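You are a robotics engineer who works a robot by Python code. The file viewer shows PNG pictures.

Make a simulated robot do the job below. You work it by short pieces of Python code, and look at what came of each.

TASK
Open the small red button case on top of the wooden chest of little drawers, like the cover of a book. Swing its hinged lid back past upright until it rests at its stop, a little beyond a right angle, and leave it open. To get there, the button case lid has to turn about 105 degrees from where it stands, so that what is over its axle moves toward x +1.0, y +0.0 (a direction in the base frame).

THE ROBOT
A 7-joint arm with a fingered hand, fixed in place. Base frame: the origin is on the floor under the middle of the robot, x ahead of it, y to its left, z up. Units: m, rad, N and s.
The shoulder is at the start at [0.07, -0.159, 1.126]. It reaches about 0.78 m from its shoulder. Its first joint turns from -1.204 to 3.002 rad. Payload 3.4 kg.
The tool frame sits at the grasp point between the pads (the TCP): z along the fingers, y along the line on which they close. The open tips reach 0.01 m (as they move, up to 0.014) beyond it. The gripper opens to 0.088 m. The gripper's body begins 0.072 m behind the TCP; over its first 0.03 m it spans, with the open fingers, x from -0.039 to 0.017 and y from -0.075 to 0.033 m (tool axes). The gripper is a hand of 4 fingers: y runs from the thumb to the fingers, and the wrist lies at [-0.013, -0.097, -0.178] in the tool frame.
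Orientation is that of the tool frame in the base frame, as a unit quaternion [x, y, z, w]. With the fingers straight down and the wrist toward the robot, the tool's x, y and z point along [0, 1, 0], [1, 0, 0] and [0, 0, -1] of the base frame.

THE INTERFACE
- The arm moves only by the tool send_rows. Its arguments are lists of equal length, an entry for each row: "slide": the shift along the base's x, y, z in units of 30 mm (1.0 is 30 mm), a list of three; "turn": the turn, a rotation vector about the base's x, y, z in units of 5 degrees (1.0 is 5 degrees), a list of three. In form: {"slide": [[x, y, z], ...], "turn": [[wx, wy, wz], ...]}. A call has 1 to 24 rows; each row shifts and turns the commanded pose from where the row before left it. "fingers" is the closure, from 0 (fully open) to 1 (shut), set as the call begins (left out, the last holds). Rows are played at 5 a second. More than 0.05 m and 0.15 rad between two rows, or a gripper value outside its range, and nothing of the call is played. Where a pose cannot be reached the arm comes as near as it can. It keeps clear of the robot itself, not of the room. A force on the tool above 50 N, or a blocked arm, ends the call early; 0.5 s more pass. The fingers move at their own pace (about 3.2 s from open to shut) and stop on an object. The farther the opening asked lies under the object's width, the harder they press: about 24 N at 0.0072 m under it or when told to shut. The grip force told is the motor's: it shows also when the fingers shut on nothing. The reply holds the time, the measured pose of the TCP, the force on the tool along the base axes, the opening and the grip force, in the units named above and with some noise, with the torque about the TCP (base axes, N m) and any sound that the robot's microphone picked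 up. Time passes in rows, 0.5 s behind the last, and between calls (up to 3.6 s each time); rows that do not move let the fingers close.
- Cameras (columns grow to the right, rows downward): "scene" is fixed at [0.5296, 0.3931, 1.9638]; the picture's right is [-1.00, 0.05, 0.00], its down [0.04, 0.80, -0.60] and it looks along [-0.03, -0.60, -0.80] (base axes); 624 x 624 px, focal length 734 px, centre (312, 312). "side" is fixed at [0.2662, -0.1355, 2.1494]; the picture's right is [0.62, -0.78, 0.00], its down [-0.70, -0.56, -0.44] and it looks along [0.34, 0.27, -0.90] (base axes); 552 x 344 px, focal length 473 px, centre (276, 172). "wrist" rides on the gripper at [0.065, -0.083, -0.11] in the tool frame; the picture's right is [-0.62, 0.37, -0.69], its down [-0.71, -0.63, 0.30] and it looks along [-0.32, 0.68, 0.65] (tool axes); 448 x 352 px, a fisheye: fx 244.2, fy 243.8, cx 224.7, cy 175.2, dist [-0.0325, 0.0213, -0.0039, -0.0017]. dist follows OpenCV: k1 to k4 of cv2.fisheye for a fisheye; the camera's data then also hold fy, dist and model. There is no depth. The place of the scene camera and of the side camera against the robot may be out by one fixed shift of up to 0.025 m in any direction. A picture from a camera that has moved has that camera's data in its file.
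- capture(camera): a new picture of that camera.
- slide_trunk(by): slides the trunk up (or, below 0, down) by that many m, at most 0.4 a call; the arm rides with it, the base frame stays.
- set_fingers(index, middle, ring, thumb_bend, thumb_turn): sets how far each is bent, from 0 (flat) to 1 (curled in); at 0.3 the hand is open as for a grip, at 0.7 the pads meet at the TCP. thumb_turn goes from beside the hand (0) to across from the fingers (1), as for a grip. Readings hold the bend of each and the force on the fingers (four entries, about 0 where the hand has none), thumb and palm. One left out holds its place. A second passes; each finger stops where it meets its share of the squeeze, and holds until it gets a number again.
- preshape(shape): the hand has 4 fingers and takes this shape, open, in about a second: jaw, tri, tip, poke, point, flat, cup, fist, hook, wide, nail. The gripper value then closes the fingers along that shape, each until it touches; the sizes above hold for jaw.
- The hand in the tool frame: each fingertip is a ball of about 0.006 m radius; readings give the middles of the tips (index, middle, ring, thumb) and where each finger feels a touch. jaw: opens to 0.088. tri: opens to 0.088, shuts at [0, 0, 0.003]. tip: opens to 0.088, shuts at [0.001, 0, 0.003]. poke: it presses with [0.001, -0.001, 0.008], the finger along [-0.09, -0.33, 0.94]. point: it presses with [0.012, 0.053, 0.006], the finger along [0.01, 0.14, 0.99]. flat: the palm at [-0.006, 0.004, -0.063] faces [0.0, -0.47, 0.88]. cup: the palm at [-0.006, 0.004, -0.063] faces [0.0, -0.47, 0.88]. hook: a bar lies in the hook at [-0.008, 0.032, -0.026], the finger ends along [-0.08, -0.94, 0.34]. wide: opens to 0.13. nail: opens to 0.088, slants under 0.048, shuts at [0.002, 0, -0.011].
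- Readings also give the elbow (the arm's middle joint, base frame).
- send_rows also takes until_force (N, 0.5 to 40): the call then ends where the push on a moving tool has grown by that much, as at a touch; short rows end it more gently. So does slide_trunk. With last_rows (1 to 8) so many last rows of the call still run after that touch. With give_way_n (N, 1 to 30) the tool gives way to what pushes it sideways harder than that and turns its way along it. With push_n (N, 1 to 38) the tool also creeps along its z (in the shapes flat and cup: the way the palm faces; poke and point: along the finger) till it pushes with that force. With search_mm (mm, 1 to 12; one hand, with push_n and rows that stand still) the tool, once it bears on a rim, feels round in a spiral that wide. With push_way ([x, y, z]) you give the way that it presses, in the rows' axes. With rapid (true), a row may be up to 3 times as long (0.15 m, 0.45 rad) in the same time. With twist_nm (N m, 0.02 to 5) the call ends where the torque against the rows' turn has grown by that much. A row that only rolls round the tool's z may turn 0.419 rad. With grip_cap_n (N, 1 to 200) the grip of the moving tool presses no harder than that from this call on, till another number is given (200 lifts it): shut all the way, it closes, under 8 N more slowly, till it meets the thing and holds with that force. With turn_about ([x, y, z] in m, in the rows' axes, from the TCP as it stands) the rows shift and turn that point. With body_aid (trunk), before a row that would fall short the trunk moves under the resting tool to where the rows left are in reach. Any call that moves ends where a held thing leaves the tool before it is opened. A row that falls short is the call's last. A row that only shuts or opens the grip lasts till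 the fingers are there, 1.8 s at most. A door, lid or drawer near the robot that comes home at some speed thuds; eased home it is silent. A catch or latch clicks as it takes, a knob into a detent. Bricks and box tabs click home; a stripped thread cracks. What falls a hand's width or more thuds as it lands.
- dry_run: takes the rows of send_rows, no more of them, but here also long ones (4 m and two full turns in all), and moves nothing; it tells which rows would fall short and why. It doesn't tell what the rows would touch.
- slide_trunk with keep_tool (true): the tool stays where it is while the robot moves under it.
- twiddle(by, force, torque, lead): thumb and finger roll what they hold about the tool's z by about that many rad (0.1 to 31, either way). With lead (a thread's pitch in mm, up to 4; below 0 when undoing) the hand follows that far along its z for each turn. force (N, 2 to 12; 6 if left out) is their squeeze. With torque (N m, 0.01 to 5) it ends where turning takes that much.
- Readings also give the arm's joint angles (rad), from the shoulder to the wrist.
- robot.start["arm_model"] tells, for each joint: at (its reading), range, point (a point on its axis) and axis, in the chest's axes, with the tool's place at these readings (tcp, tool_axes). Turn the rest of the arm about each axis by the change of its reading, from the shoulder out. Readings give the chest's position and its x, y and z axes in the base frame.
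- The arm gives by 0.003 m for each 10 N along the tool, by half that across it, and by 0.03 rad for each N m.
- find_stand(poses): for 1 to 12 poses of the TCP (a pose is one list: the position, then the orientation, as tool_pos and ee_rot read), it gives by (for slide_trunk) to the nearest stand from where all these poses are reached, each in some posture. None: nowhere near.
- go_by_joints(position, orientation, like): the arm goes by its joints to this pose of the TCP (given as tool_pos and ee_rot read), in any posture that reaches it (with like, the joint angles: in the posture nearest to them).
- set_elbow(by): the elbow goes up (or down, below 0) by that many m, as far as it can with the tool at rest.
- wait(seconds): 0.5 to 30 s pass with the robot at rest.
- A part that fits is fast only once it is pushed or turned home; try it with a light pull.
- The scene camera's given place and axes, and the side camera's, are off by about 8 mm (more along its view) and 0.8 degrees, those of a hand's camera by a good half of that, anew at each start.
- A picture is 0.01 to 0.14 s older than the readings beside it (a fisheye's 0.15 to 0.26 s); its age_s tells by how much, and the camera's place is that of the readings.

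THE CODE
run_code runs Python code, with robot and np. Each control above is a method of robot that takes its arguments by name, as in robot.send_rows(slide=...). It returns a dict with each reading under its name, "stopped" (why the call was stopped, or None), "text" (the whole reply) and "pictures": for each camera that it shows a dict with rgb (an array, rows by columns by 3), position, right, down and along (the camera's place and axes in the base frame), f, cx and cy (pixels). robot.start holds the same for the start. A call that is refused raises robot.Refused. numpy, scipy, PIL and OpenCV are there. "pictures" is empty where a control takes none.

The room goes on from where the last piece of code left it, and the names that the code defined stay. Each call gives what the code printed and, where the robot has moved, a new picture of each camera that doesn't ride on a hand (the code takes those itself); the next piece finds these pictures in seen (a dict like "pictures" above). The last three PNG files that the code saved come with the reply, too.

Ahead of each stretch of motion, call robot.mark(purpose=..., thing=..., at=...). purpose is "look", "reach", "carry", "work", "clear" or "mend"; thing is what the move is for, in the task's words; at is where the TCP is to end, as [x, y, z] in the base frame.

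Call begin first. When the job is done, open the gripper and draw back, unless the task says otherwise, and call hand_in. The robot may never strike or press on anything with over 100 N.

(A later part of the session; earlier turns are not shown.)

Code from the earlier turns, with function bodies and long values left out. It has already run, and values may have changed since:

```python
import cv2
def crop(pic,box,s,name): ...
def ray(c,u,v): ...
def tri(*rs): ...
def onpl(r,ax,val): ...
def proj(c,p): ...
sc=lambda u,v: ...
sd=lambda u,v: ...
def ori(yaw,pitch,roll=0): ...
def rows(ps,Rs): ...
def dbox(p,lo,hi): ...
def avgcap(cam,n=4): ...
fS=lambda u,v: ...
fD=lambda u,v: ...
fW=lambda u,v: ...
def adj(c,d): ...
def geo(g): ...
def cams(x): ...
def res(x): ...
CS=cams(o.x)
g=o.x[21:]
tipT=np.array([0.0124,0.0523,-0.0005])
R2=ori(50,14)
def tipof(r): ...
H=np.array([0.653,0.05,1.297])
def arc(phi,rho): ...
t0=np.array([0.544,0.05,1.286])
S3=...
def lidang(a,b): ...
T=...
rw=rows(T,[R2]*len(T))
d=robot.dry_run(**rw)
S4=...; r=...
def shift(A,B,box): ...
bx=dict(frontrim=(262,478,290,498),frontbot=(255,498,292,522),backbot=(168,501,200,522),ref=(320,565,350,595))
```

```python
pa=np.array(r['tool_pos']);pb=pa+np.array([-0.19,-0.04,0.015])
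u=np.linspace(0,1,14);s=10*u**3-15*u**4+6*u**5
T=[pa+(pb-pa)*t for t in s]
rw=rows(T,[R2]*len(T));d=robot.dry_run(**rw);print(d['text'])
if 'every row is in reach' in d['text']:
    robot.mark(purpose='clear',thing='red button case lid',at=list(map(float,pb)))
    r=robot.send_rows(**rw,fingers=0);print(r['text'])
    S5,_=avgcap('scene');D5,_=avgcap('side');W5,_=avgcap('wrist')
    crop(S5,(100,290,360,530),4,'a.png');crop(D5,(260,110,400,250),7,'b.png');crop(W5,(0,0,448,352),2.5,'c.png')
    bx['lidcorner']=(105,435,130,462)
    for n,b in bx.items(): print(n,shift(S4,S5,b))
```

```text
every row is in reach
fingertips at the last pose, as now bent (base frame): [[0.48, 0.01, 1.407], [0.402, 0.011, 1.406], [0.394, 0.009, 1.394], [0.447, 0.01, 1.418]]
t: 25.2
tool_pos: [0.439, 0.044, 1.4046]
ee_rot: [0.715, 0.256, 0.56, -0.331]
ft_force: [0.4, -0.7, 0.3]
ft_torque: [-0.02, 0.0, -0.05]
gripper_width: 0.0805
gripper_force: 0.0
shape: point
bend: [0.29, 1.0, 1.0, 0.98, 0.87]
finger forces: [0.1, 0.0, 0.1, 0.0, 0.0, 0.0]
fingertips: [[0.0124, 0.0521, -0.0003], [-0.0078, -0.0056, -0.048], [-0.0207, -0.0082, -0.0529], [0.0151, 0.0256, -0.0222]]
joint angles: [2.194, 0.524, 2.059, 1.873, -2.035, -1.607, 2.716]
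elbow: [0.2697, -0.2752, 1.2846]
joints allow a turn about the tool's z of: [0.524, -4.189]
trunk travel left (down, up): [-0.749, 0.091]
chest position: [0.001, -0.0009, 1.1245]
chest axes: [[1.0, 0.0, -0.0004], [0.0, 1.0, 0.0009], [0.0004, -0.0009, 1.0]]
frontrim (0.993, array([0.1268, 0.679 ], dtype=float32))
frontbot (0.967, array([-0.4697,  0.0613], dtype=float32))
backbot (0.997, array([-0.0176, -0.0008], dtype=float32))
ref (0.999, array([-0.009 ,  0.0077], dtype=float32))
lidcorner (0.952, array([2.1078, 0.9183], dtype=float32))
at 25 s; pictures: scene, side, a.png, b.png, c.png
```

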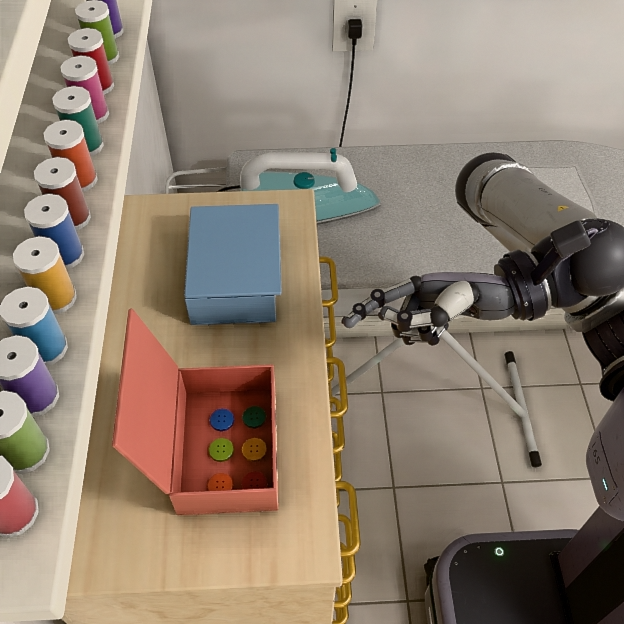

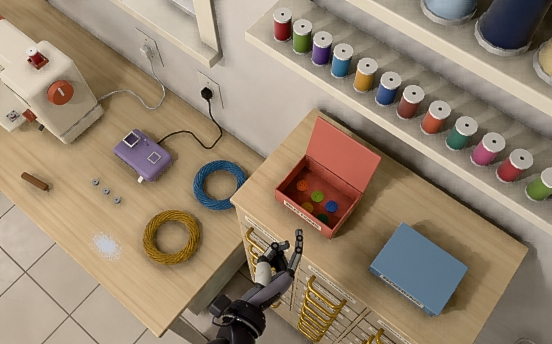

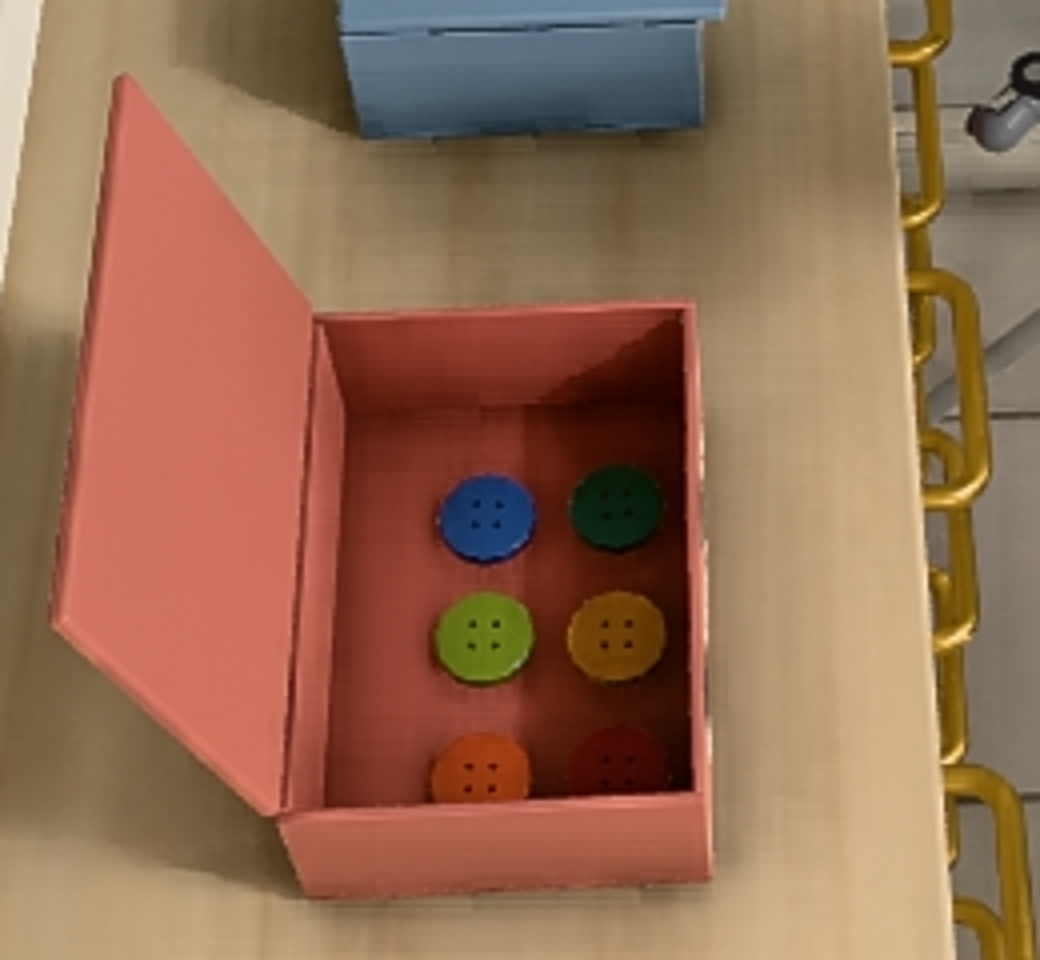

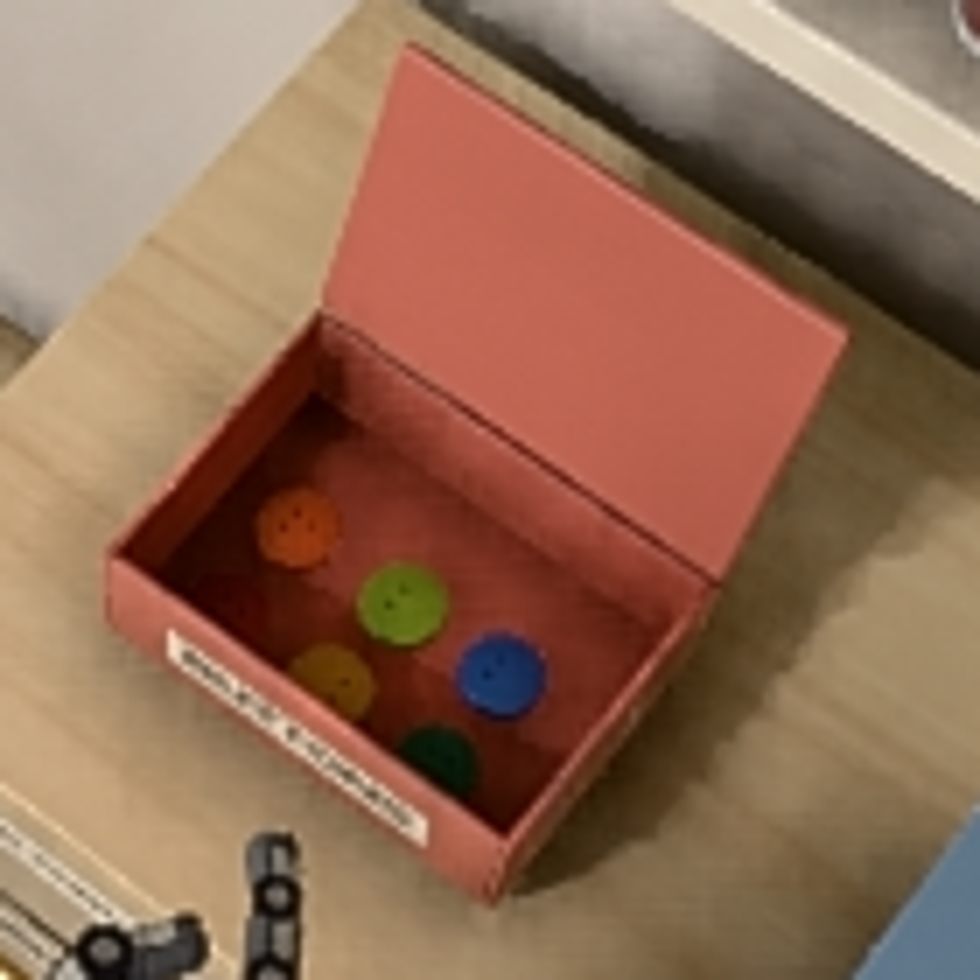

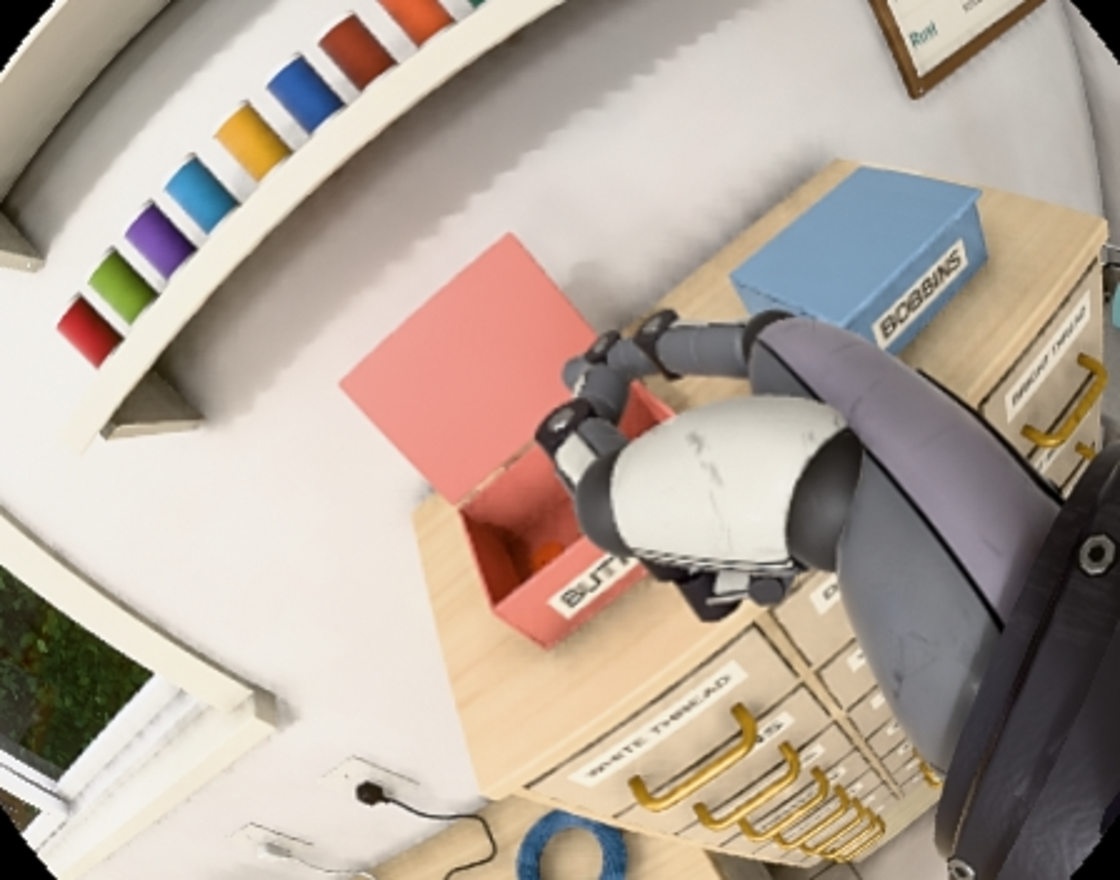

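```python
a=lambda u,v:ray(CS[0],100+u/4,290+v/4);b=lambda u,v:ray(CS[1],260+u/7,110+v/7)
for top,bot in [(((128,74),(847,337)),((313,310),(718,580))),(((62,624),(406,45)),((277,812),(322,306)))]:
    t=tri(a(*top[0]),b(*top[1]))[0];h=tri(a(*bot[0]),b(*bot[1]))[0];v=t-h
    print(t,h,np.degrees(np.arctan2(v[2],-v[0])))
print(tri(a(712,878),b(107,620))[0],geo(g)['Bfp'])
```

```text
[ 0.6826 -0.0194  1.4035] [ 0.6544 -0.019   1.2986] 105.08190114120093
[0.6836 0.1207 1.4009] [0.6546 0.1198 1.2973] 105.61570004166659
[0.5545 0.1202 1.2457] [0.5515 0.12   1.2439]
at 25 s; pictures: none, as the robot has not moved
```

Request:
hand_in()

```text
Handed in.
```

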